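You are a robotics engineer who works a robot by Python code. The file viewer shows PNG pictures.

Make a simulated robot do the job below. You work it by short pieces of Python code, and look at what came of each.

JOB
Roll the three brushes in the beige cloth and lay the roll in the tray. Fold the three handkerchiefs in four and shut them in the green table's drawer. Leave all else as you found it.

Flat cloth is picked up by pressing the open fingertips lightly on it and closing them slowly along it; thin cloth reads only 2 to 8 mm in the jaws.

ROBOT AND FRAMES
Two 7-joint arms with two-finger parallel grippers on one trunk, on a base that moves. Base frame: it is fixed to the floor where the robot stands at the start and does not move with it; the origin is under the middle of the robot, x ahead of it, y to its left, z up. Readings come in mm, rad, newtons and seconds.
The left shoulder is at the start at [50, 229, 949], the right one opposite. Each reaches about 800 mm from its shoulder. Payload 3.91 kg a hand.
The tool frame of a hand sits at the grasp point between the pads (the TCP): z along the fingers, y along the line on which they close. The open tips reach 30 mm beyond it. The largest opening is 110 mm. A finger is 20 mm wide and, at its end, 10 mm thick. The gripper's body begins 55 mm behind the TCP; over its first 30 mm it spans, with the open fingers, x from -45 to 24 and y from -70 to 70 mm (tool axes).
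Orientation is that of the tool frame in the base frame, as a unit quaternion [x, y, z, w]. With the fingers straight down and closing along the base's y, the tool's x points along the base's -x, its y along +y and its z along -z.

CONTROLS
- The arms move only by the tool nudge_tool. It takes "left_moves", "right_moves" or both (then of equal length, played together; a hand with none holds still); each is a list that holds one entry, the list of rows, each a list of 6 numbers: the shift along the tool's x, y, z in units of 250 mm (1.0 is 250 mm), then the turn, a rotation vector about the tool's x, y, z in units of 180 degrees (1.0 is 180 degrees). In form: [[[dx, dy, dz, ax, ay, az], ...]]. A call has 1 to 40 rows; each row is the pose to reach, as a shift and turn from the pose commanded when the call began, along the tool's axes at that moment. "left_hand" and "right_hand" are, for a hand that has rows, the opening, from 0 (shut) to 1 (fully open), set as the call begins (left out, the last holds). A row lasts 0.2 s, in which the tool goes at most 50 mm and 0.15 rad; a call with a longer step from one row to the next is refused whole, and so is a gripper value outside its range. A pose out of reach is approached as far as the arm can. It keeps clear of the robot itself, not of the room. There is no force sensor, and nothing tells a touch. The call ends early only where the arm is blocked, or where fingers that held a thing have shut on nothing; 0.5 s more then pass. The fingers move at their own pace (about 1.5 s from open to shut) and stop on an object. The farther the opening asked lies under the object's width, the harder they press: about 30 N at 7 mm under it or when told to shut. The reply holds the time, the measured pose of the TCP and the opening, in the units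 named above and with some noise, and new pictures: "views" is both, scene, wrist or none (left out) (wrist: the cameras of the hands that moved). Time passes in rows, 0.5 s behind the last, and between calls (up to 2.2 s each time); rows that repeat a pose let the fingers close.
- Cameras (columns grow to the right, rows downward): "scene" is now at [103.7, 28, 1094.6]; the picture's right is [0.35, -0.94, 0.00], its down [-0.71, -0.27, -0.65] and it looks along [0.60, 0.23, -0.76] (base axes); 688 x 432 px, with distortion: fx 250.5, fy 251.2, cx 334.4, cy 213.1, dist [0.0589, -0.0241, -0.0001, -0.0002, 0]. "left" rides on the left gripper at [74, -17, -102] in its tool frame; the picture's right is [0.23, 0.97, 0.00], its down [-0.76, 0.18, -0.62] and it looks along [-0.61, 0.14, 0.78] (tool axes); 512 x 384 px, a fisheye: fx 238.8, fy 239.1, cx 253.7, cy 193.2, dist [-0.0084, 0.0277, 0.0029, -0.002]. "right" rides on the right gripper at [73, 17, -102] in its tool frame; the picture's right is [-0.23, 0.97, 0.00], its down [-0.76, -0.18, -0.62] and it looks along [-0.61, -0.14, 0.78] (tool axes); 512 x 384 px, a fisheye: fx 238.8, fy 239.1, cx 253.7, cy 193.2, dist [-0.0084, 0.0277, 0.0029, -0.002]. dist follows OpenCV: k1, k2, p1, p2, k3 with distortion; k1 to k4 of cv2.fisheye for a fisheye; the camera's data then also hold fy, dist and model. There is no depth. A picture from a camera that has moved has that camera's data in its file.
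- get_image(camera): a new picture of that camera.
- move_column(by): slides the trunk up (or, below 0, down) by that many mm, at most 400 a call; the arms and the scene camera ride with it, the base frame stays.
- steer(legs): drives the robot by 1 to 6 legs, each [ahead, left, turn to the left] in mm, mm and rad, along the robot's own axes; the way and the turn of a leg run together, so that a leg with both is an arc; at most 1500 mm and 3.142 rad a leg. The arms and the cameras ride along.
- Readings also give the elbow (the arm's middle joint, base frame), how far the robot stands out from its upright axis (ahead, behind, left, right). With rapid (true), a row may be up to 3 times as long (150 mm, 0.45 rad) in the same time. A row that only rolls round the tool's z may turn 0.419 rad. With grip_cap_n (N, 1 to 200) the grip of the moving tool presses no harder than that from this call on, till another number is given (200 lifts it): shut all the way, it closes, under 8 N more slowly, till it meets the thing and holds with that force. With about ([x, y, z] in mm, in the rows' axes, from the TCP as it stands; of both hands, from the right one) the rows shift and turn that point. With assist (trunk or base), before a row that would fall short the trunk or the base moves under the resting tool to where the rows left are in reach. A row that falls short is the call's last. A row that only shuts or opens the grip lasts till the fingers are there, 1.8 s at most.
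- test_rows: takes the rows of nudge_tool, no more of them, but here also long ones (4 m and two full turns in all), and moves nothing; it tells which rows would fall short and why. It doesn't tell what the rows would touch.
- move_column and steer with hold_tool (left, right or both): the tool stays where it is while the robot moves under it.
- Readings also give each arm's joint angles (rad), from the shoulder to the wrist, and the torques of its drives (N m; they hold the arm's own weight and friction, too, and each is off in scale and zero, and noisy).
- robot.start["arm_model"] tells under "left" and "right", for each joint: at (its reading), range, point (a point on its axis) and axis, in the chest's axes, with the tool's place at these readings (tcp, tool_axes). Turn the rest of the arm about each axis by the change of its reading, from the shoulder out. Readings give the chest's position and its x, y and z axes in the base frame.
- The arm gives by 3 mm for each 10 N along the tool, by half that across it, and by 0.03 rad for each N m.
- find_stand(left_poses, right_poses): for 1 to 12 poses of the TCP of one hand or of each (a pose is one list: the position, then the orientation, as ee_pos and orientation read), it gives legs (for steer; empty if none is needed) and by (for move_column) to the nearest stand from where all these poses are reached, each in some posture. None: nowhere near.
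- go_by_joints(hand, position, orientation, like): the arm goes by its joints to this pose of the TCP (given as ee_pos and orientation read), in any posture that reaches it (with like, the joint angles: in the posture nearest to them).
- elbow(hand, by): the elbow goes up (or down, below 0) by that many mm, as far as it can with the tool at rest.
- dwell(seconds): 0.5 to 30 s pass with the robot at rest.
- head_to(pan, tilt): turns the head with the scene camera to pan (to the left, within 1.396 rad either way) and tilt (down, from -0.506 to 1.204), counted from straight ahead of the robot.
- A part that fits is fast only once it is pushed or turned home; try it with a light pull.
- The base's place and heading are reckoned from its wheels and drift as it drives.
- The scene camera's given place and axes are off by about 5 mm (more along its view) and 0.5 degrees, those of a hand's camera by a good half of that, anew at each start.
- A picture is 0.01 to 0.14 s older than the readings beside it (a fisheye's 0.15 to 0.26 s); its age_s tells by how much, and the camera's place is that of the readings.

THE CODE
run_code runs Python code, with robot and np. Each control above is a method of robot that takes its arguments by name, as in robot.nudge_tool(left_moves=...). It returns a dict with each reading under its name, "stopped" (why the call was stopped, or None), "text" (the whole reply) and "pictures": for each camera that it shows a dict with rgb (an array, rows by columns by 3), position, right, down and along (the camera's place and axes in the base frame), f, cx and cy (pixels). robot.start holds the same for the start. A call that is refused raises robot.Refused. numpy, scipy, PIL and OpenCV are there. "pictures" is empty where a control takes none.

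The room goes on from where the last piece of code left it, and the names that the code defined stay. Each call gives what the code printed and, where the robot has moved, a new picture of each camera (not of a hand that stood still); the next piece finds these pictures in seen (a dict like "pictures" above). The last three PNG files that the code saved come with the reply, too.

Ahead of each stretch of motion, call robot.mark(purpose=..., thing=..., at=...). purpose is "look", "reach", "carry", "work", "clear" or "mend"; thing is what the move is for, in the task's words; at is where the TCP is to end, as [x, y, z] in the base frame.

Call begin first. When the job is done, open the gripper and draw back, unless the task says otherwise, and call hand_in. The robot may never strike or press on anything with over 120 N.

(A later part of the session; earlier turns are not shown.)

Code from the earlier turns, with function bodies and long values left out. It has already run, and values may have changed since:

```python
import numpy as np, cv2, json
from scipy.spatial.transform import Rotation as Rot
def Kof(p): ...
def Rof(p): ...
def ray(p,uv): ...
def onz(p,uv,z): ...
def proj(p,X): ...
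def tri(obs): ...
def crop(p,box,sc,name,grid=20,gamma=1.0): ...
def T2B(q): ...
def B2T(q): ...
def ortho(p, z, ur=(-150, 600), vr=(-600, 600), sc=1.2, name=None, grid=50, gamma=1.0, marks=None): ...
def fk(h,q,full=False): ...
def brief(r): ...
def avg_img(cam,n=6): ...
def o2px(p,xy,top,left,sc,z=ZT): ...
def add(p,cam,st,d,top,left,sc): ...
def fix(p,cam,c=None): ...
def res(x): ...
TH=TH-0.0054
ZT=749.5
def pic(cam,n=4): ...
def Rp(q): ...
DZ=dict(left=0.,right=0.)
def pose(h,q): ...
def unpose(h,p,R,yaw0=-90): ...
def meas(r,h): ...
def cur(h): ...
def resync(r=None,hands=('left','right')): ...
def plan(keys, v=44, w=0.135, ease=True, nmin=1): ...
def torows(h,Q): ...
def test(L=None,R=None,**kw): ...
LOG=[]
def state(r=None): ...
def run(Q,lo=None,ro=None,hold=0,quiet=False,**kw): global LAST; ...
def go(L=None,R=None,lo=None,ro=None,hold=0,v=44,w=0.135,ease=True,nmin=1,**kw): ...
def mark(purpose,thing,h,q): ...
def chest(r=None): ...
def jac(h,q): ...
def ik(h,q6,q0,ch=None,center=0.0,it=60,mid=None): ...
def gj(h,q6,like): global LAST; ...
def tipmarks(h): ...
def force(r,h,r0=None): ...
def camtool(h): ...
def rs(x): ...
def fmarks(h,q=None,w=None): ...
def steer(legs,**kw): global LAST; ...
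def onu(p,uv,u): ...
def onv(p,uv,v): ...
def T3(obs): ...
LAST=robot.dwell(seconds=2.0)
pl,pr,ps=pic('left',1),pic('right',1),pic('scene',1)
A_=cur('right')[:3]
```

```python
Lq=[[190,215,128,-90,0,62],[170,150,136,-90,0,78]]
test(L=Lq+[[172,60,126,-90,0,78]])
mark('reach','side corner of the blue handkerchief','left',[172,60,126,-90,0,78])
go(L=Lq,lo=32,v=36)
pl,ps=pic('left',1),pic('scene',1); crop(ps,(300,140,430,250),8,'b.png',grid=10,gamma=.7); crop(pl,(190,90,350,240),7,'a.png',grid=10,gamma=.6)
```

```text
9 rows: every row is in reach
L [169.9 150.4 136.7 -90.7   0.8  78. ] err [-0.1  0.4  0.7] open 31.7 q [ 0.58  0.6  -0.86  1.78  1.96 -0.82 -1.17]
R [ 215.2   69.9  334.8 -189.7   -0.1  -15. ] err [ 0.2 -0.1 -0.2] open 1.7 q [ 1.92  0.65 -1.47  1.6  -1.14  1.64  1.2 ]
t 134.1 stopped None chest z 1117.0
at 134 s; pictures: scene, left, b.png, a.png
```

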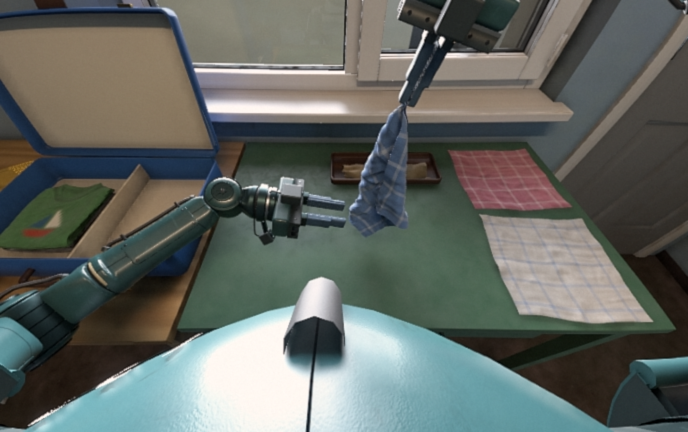

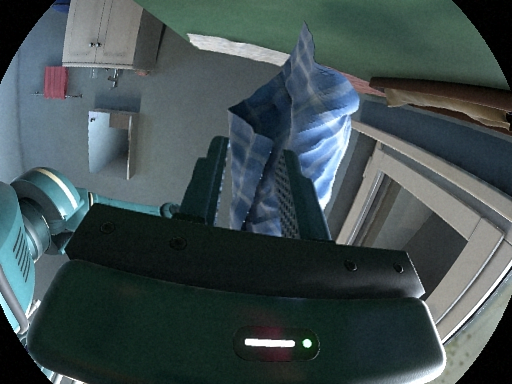

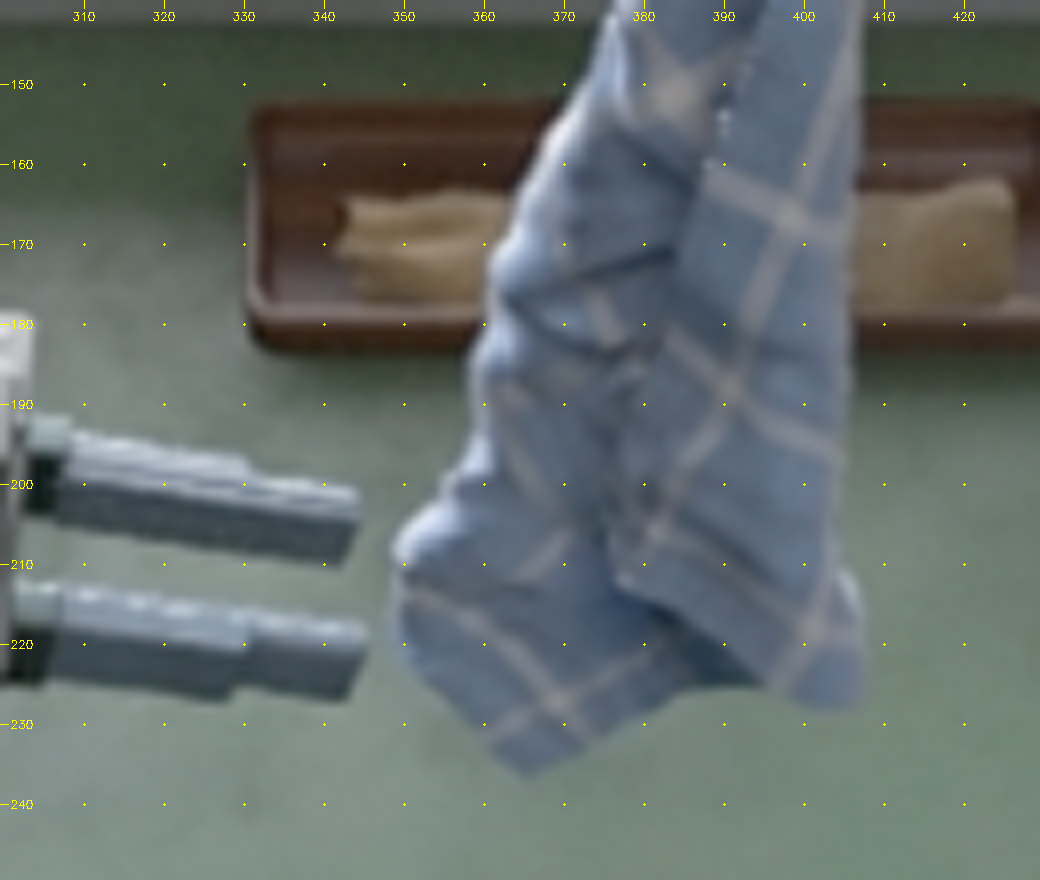

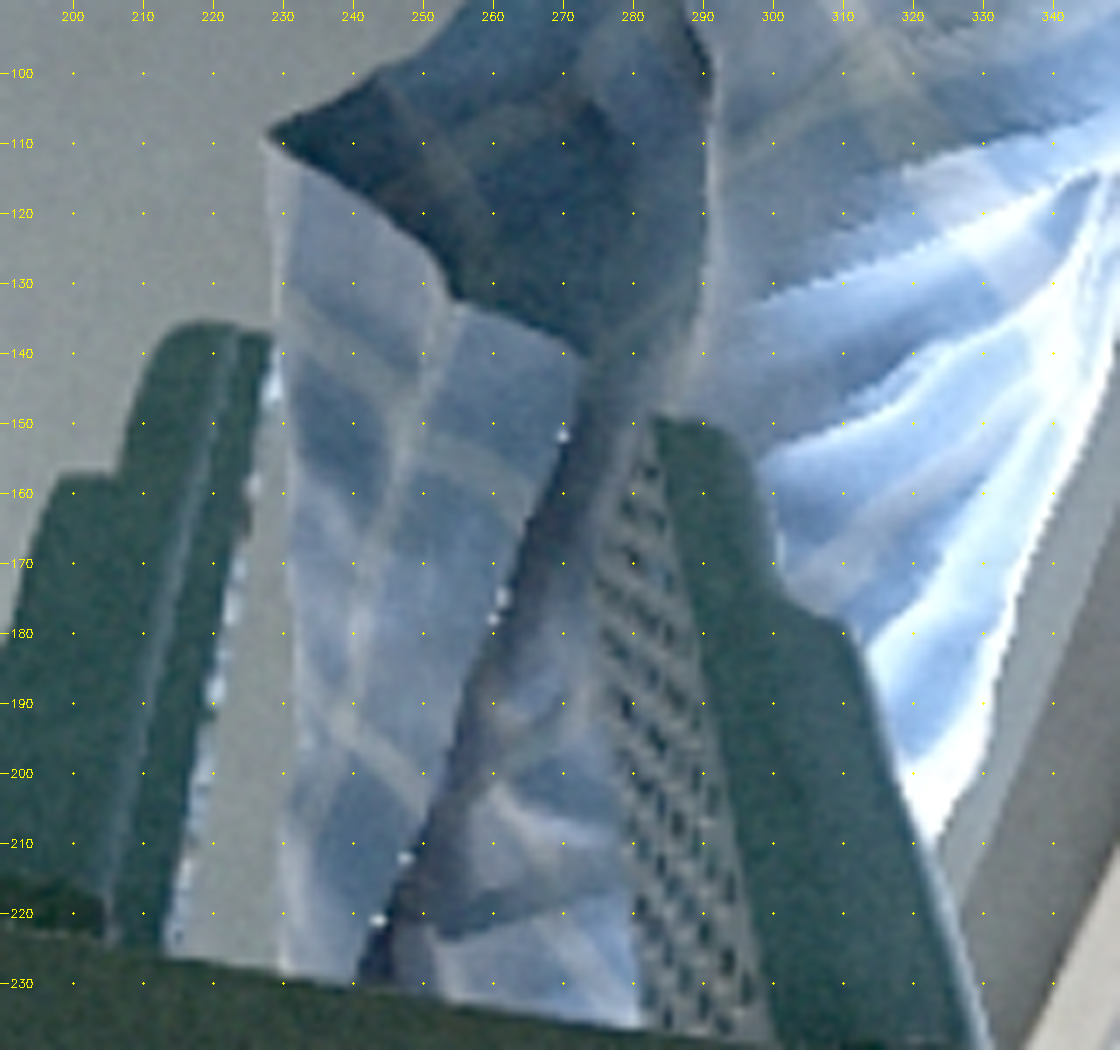

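```python
def shifted(p,d):
    q=dict(p); q['position']=np.array(p['position'])+Rot.from_euler('z',TH).apply(d); return q
# scene camera brought into the left arm's coordinates by the left fingertips
pL,RL=meas(LAST,'left')
print([proj(ps,pL+RL@[sx*9,sy*16.7,30]).round(1) for sx in(-1,1) for sy in(-1,1)])
for dv in(-8,-12,-16):
    q=shifted(ps,[0,dv,0]); print(dv,[proj(q,pL+RL@[sx*9,sy*16.7,30]).round(1) for sx in(-1,1) for sy in(-1,1)])
psL=shifted(ps,[0,-12,0])
for nm,a,b in[('D',(273,141),(376,211.5)),('cross1',(248,150),(381,206.5)),('fold end',(228,109),(404,228)),('edge stripe2',(251,204),(383,181)),('cross2',(239,195),(391,188.5)),('C',(305,20),(365,236.5))]:
    print(nm,T3([(pl,a),(psL,b)]))
for uv in[(290,110),(286,145),(277,175)]: print([onv(pl,uv,v).round() for v in(115,95,75)])
```

```text
[array([348.2, 218. ]), array([347.5, 204.7]), array([345.8, 223.7]), array([345.3, 210.5])]
-8 [array([343.9, 218. ]), array([343.4, 204.7]), array([341.7, 223.7]), array([341.3, 210.5])]
-12 [array([341.8, 218. ]), array([341.4, 204.7]), array([339.6, 223.8]), array([339.3, 210.5])]
-16 [array([339.6, 218. ]), array([339.3, 204.7]), array([337.5, 223.8]), array([337.3, 210.5])]
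D (array([187.9,  80.9, 132.3]), [7.3, 7.3])
cross1 (array([173.9,  73.7, 152.6]), [0.0, 0.0])
fold end (array([145.5,  29. , 123. ]), [0.3, 0.3])
edge stripe2 (array([188.2,  77. , 206.7]), [1.6, 1.6])
cross2 (array([173.9,  65. , 204. ]), [2.9, 2.9])
C (array([192.8,  89.9,  24. ]), [0.5, 0.5])
[array([194., 115., 103.]), array([199.,  95., 104.]), array([203.,  75., 105.])]
[array([198., 115., 130.]), array([203.,  95., 135.]), array([208.,  75., 139.])]
[array([198., 115., 157.]), array([203.,  95., 164.]), array([208.,  75., 171.])]
at 134 s; pictures: none, as the robot has not moved
```

```python
def level_pose(F,az,el,w,h='left'):
    # F: far finger's inner tip; wrist lies to the left, swung az deg towards the robot and el deg up; closing axis level
    a,e=np.radians([az,el]); z=-np.array([-np.sin(a)*np.cos(e),np.cos(a)*np.cos(e),np.sin(e)]); y=np.array([np.cos(a),np.sin(a),0]); x=np.cross(y,z)
    R=Rot.from_euler('z',TH).as_matrix()@np.c_[x,y,z]; tip=np.array(F,float)-(w/2+0.8)*y
    return unpose(h,T2B(tip+[0,0,ZT+DZ[h]])-30*R[:,2],R,-90)
q1=level_pose([192,98,148],14,14,32); print(q1)
test(L=[q1])
go(L=[q1],v=22,w=0.11)
pl,ps=pic('left',1),pic('scene',1); crop(ps,(300,140,430,250),8,'b.png',grid=10,gamma=.7); crop(pl,(190,70,350,240),7,'a.png',grid=10,gamma=.6)
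```

```text
[175.699  93.936 148.    -44.136 -44.136  70.301]
8 rows: every row is in reach
L [176.5  94.4 148.9 -43.9 -44.4  70.7] err [0.8 0.5 0.9] open 31.7 q [ 0.67  0.56 -1.06  1.92  1.36 -0.47 -0.51]
R [ 215.2   69.9  334.7 -189.7   -0.1  -15. ] err [ 0.2 -0.1 -0.3] open 1.7 q [ 1.92  0.65 -1.47  1.6  -1.14  1.64  1.2 ]
t 136.2 stopped None chest z 1117.4
at 136 s; pictures: scene, left, b.png, a.png
```

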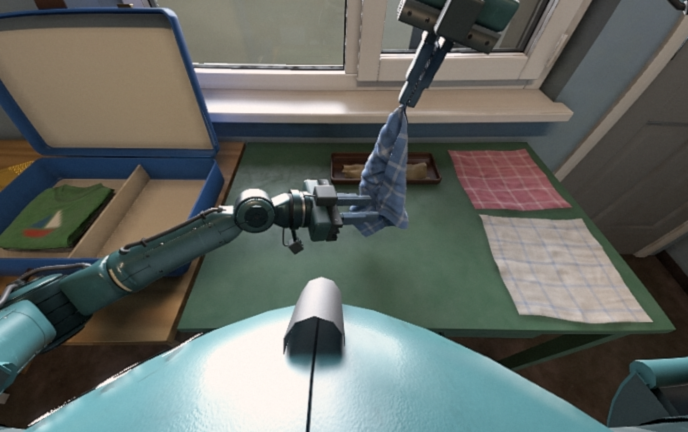

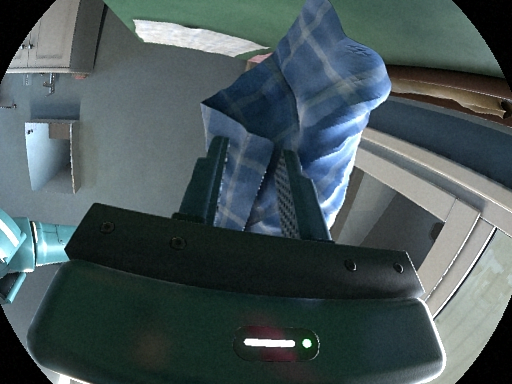

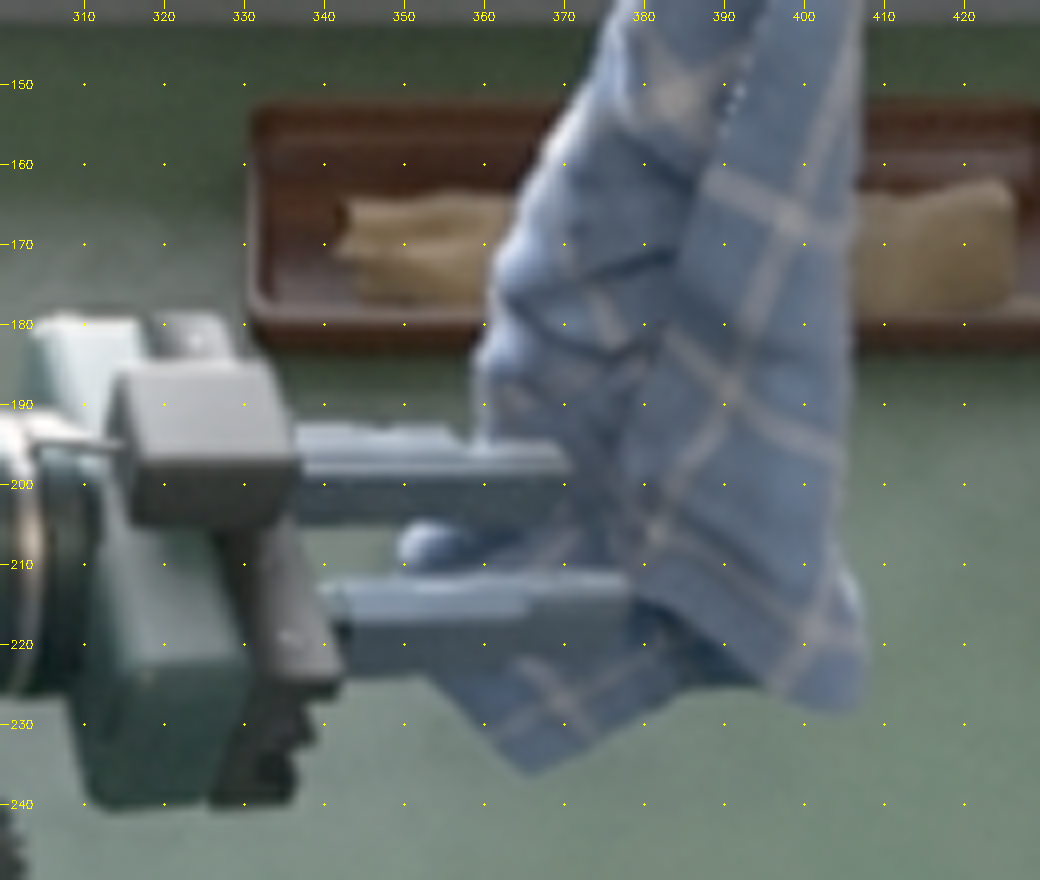

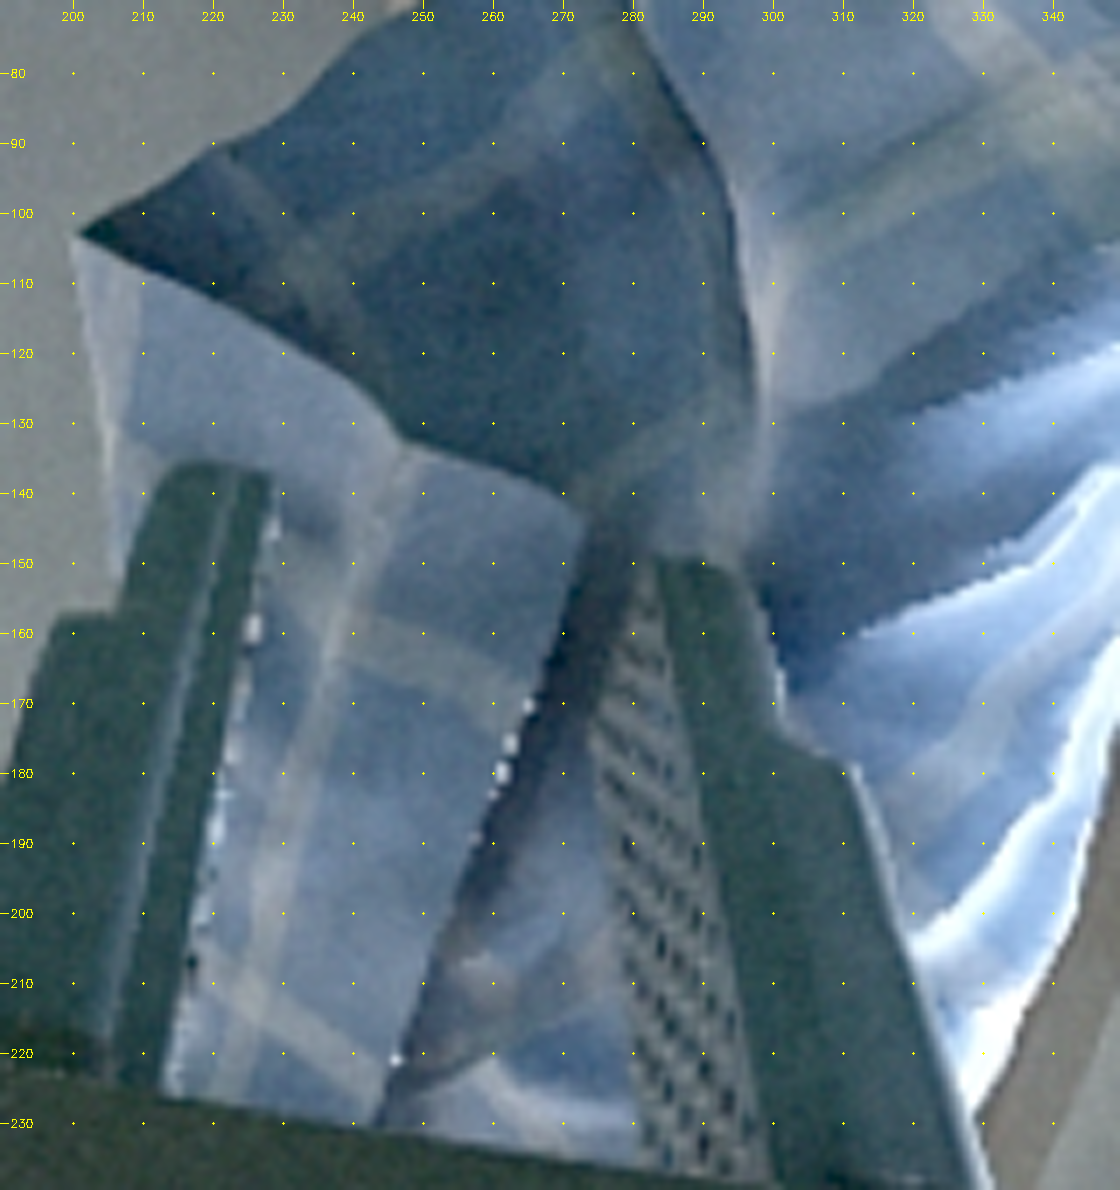

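```python
def camat(r,h):
    t,R=meas(r,h); c=camtool(h); q=dict(c); q['position']=t+R@c['position']
    for k in('right','down','along'): q[k]=R@c[k]
    return fix(q,h)
pA,pB=camat(LOG[-2],'left'),camat(LOG[-1],'left'); psL=shifted(ps,[0,-6,0])
for nm,a,b in[('D',(273,141),(273,143)),('cross1',(248,150),(238,159)),('edge x s1',(265,162),(264,172)),('bottom x s',(254,132),(247,132)),('fold end',(228,109),(200.5,103))]:
    print(nm,T3([(pA,a),(pB,b)]))
print('cross1 3',T3([(pA,(248,150)),(pB,(238,159)),(psL,(381,206.5))]))
pL,RL=meas(LAST,'left'); print([(B2T(pL+RL@[sx*9,sy*16.7,30])-[0,0,ZT]).round() for sx in(-1,1) for sy in(-1,1)])
```

```text
D (array([191.9,  84.9, 137.8]), [0.9, 0.9])
cross1 (array([172. ,  79.4, 153.4]), [1.6, 1.6])
edge x s1 (array([188.7,  90.1, 157.6]), [1.0, 1.0])
bottom x s (array([173.8,  79.7, 134.4]), [0.8, 0.8])
fold end (array([144.6,  25.5, 125.2]), [0.8, 0.8])
cross1 3 (array([172.3,  79.7, 153.6]), [1.9, 1.4, 0.9])
[array([161.,  88., 156.]), array([193.,  96., 156.]), array([160.,  92., 139.]), array([192., 100., 138.])]
at 136 s; pictures: none, as the robot has not moved
```

```python
go(L=[level_pose([195,88,150],12,14,32),level_pose([194,76,150],7,13,32),level_pose([189,67,150],2,12,32)],v=10,w=0.08)
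pl,ps=pic('left',1),pic('scene',1); crop(ps,(300,140,430,250),8,'b.png',grid=10,gamma=.7); crop(pl,(170,60,350,240),6,'a.png',grid=10,gamma=.6)
```

```text
L [173.3  67.5 150.9 -80.2  -9.5  77.7] err [1.1 1.1 0.9] open 31.7 q [ 0.7   0.43 -1.02  1.74  1.75 -0.66 -0.94]
R [ 215.2   69.9  334.7 -189.7   -0.1  -15. ] err [ 0.2 -0.1 -0.3] open 1.7 q [ 1.92  0.65 -1.47  1.6  -1.14  1.64  1.2 ]
t 139.0 stopped None chest z 1117.5
at 139 s; pictures: scene, left, b.png, a.png
```

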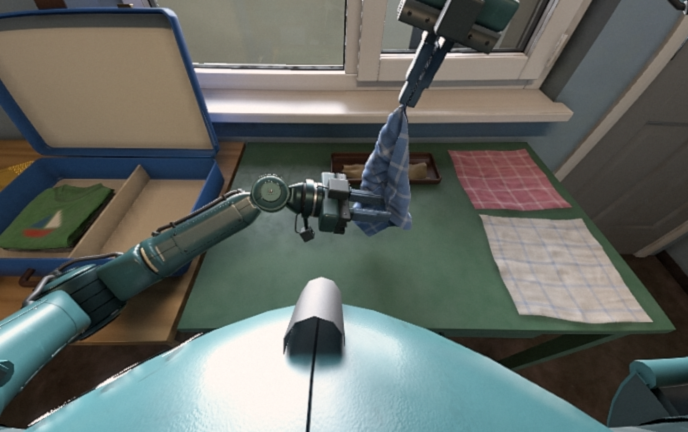

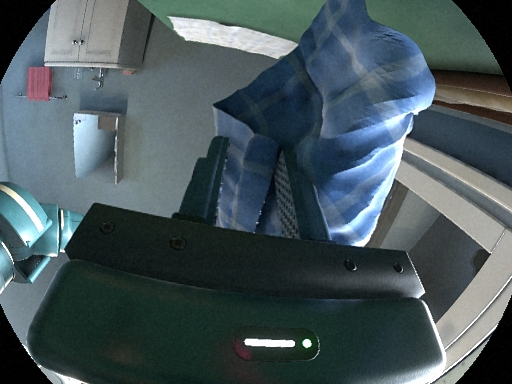

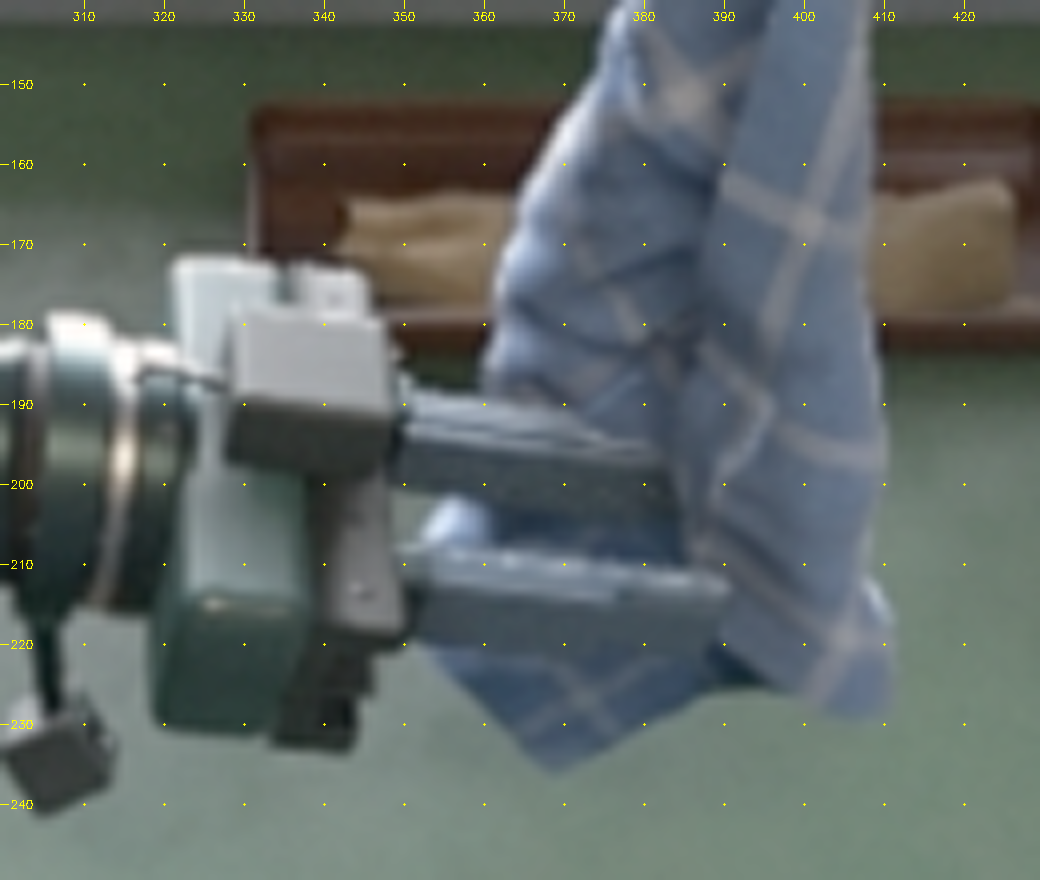

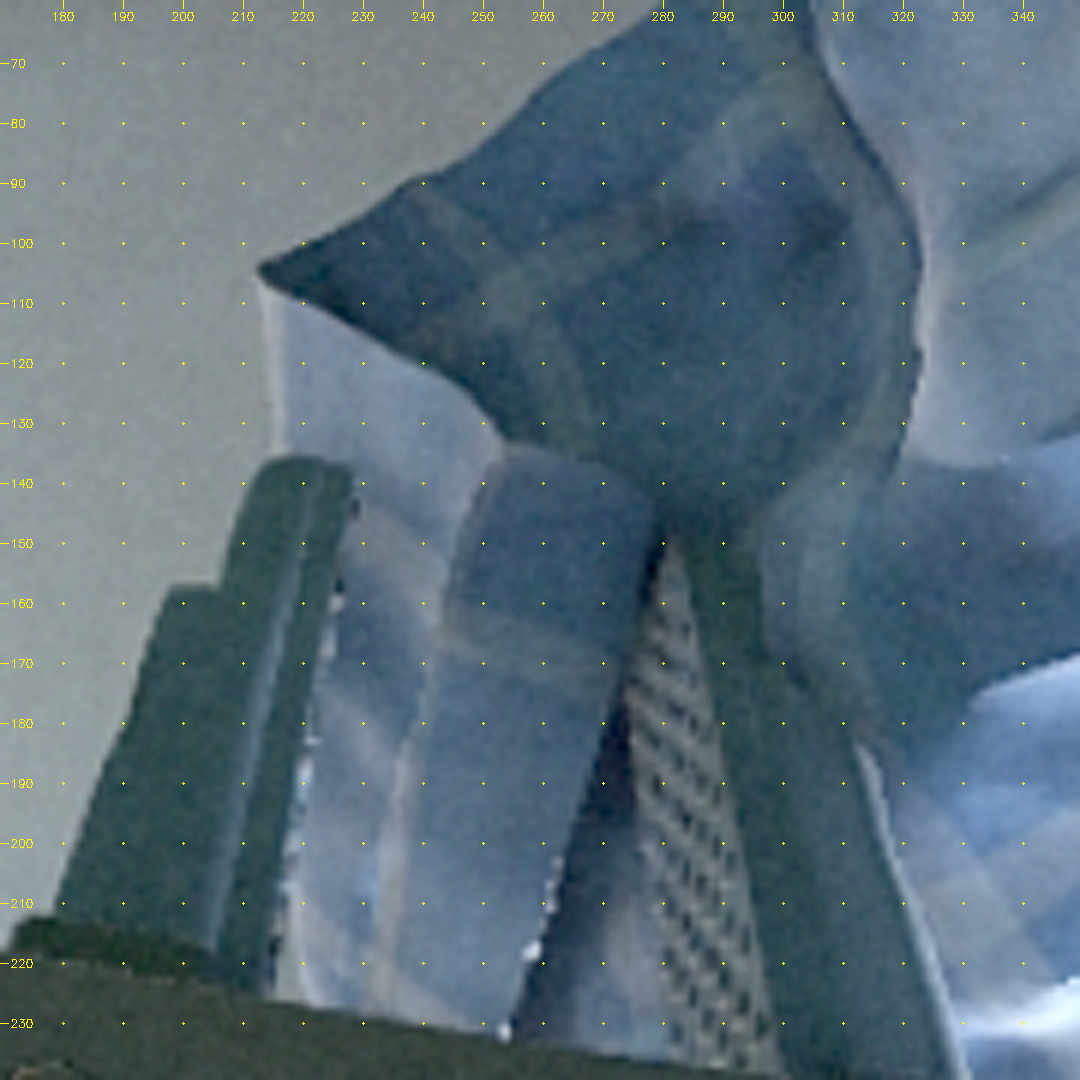

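```python
go(L=[level_pose([196,69,150],2,12,32),level_pose([198,62,150],0,12,32),level_pose([196,52,150],-2,12,32)],v=8,w=0.08)
pl,ps=pic('left',1),pic('scene',1); crop(ps,(300,140,430,250),8,'b.png',grid=10,gamma=.7); crop(pl,(170,60,350,240),6,'a.png',grid=10,gamma=.6)
```

```text
L [180.1  53.4 150.4 -99.7   9.7  78. ] err [0.9 0.8 0.4] open 31.7 q [ 0.73  0.36 -1.01  1.63  1.84 -0.74 -1.05]
R [ 215.2   69.9  334.7 -189.7   -0.1  -15. ] err [ 0.2 -0.1 -0.3] open 1.7 q [ 1.93  0.65 -1.49  1.6  -1.13  1.63  1.19]
t 140.9 stopped None chest z 1117.5
at 141 s; pictures: scene, left, b.png, a.png
```

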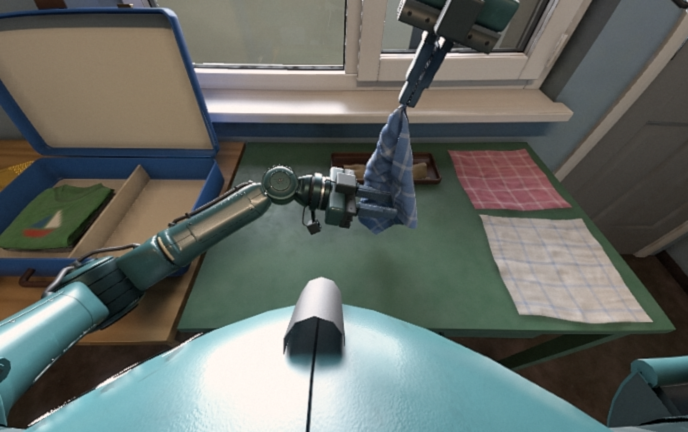

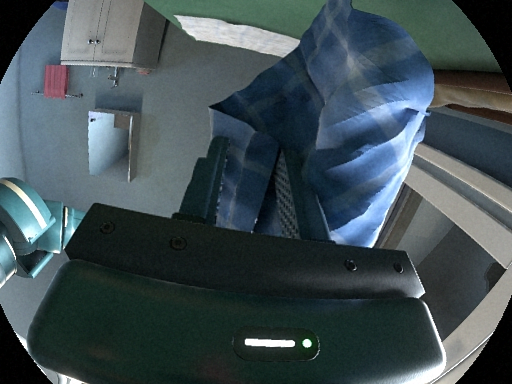

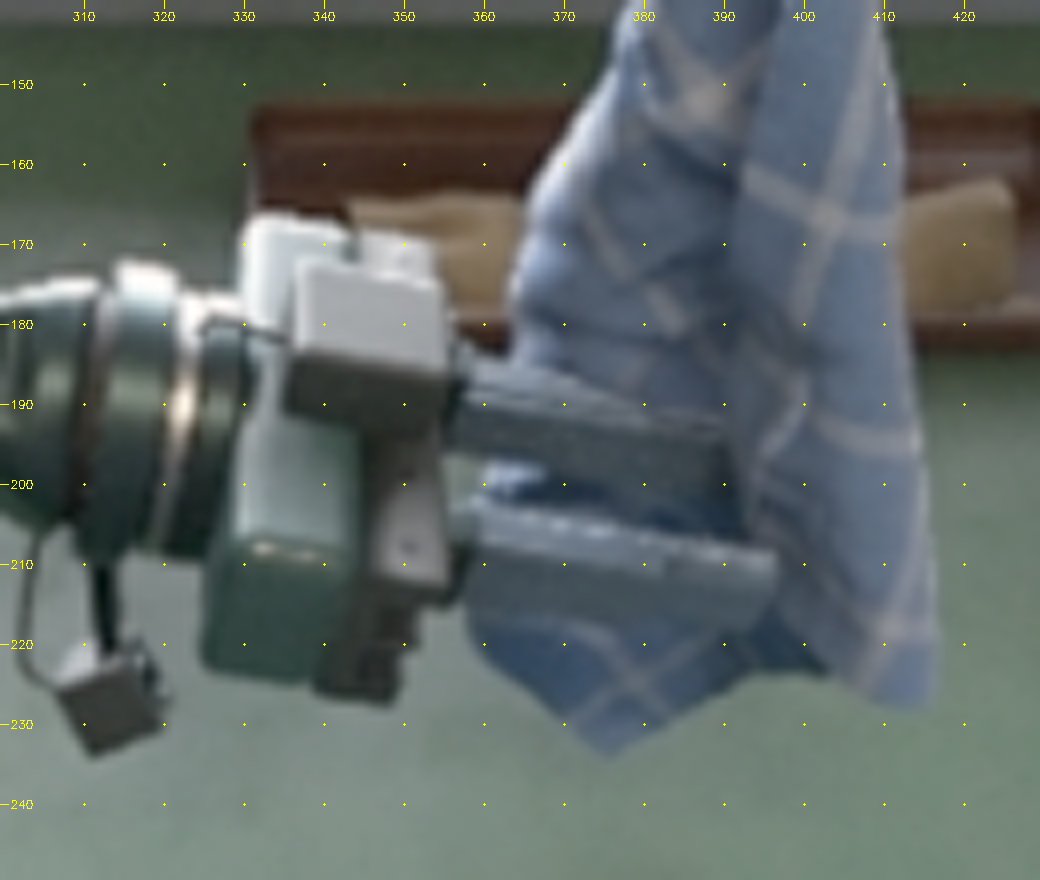

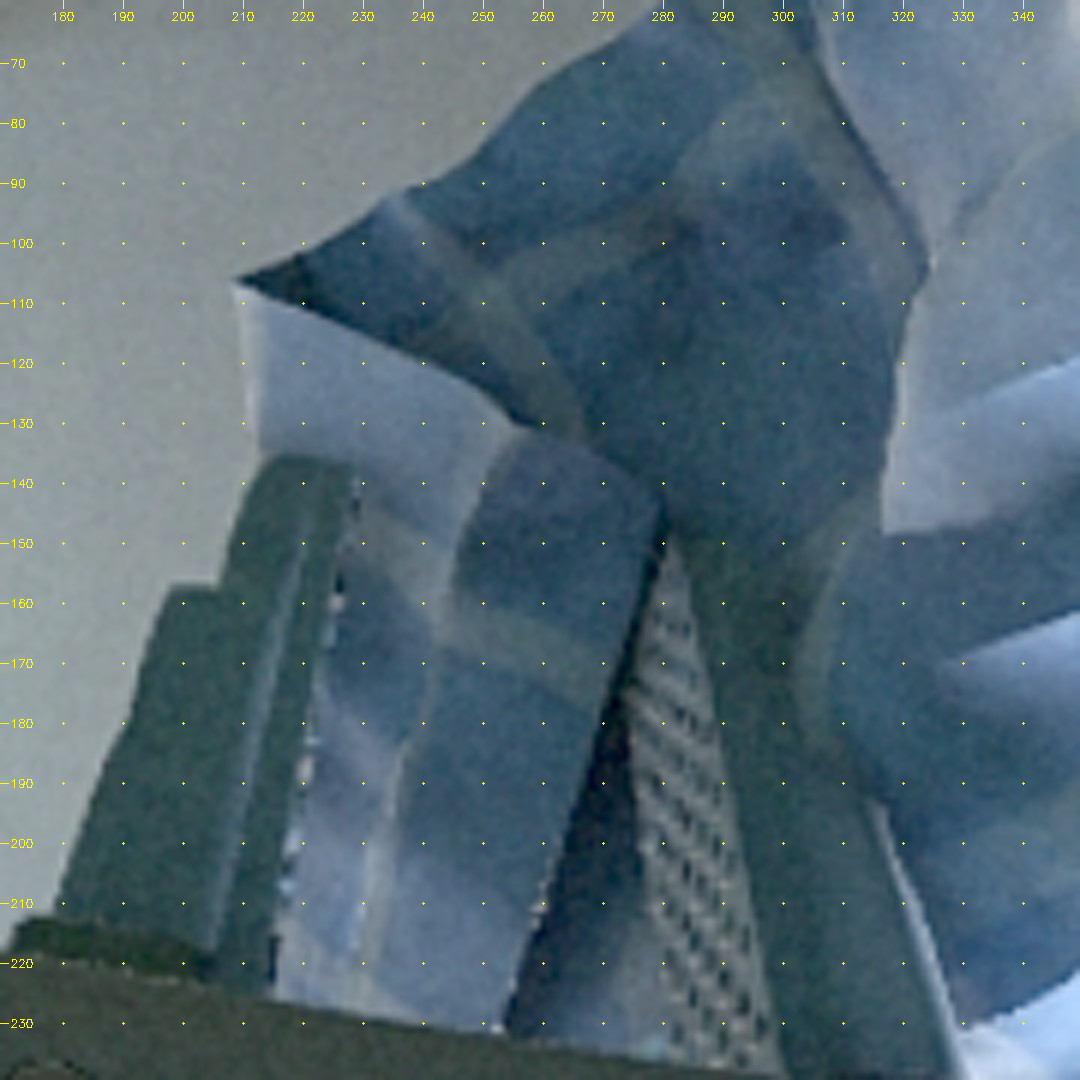

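```python
pr=pic('right',1); crop(pr,(200,10,370,180),7,'a.png',grid=10,gamma=1.6); crop(pl,(290,0,450,240),5,'b.png',grid=10,gamma=.8)
```

```text
at 141 s; pictures: a.png, b.png
```

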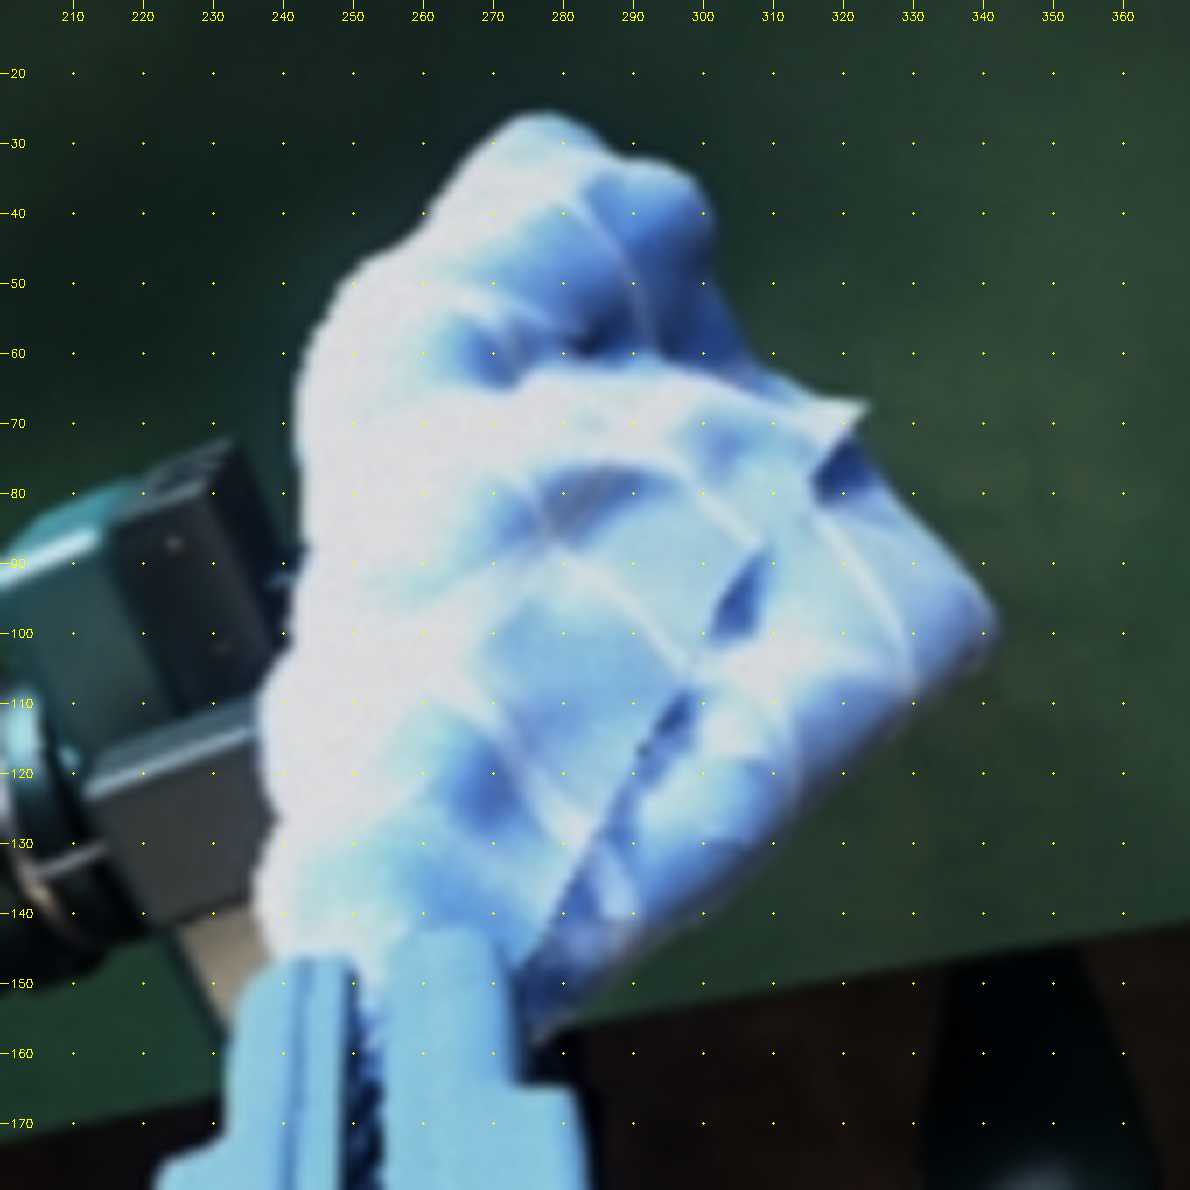

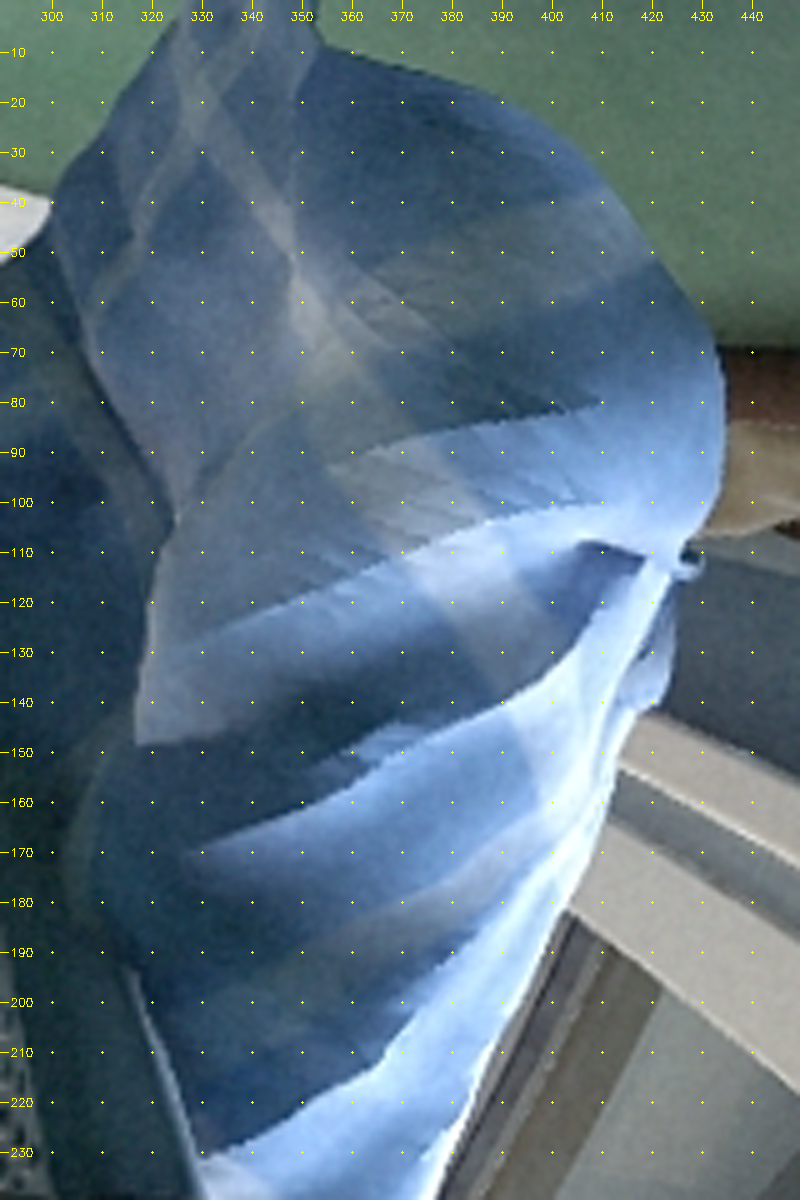

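```python
go(L=[level_pose([197,52,182],-2,12,32),level_pose([196,47,152],-2,12,32)],v=22,w=0.08)
pl,ps=pic('left',1),pic('scene',1); crop(ps,(300,140,430,250),8,'b.png',grid=10,gamma=.7); crop(pl,(170,60,350,240),6,'a.png',grid=10,gamma=.6)
```

```text
L [179.3  48.1 152.7 -99.7   9.7  78. ] err [0.1 0.5 0.7] open 31.7 q [ 0.74  0.35 -1.01  1.63  1.82 -0.74 -1.03]
R [ 215.2   69.9  334.8 -189.7   -0.1  -15. ] err [ 0.2 -0.1 -0.2] open 1.7 q [ 1.93  0.65 -1.49  1.6  -1.13  1.63  1.19]
t 142.4 stopped None chest z 1117.5
at 143 s; pictures: scene, left, b.png, a.png
```

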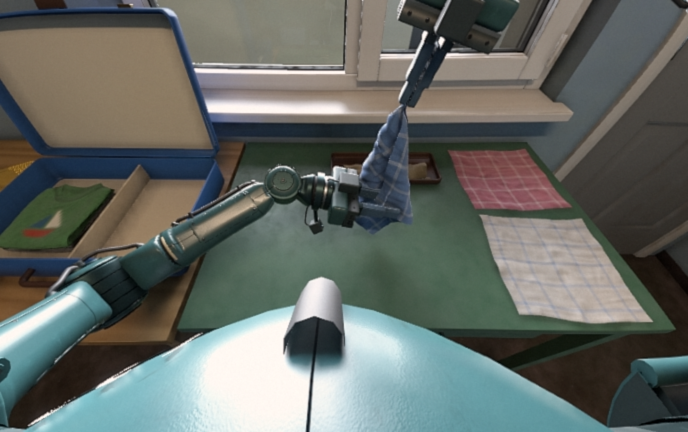

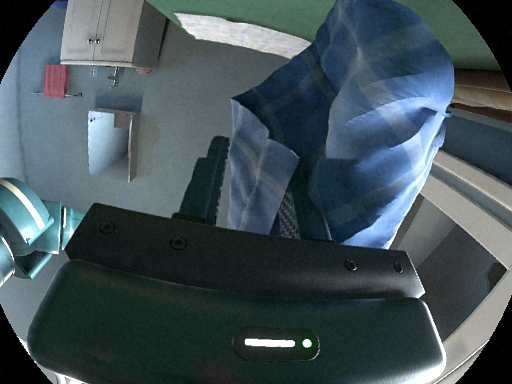

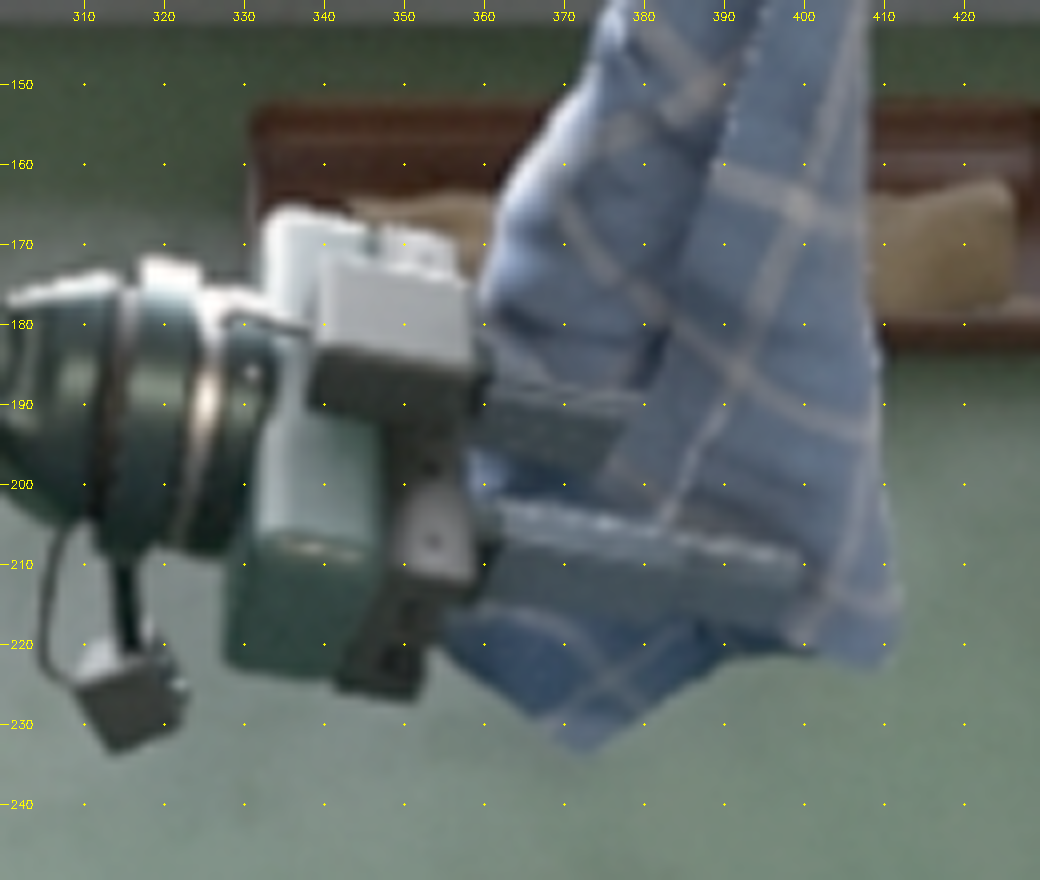

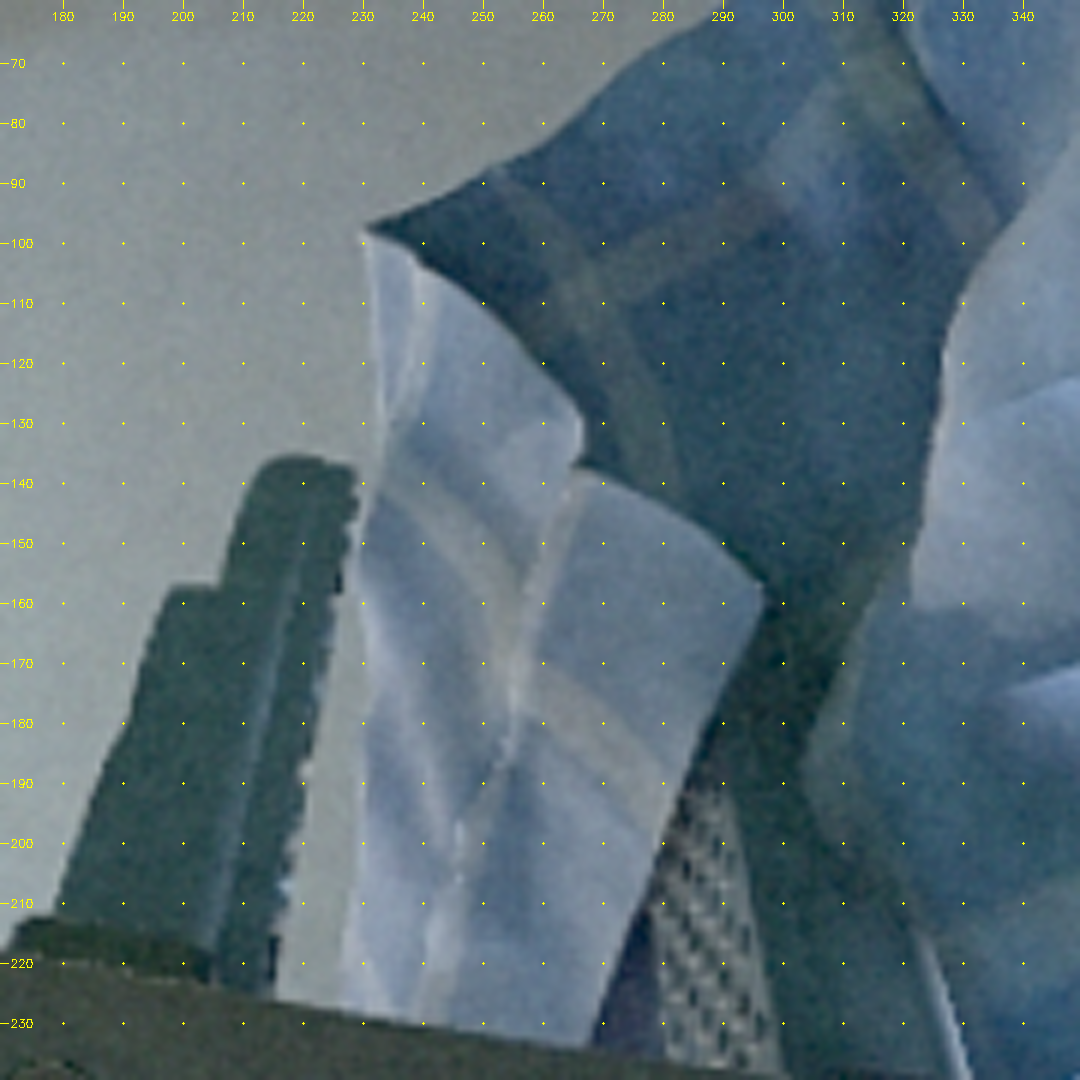

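```python
go(L=[level_pose([194,57,142],-2,12,32)],v=12,ease=False,quiet=True)
go(L=[cur('left')],lo=0,ease=False,grip_cap_n=25)
pl,ps=pic('left',1),pic('scene',1); crop(ps,(300,140,430,250),8,'b.png',grid=10,gamma=.7); crop(pl,(170,60,350,240),6,'a.png',grid=10,gamma=.6)
```

```text
L [177.4  58.1 142.8 -99.7   9.7  78. ] err [0.2 0.5 0.8] open 9.2 q [ 0.7   0.37 -1.    1.64  1.84 -0.75 -1.07]
R [ 215.1   69.9  334.7 -189.7   -0.1  -15. ] err [ 0.1 -0.1 -0.3] open 1.7 q [ 1.93  0.65 -1.49  1.6  -1.13  1.63  1.19]
t 144.9 stopped None chest z 1117.5
at 145 s; pictures: scene, left, b.png, a.png
```

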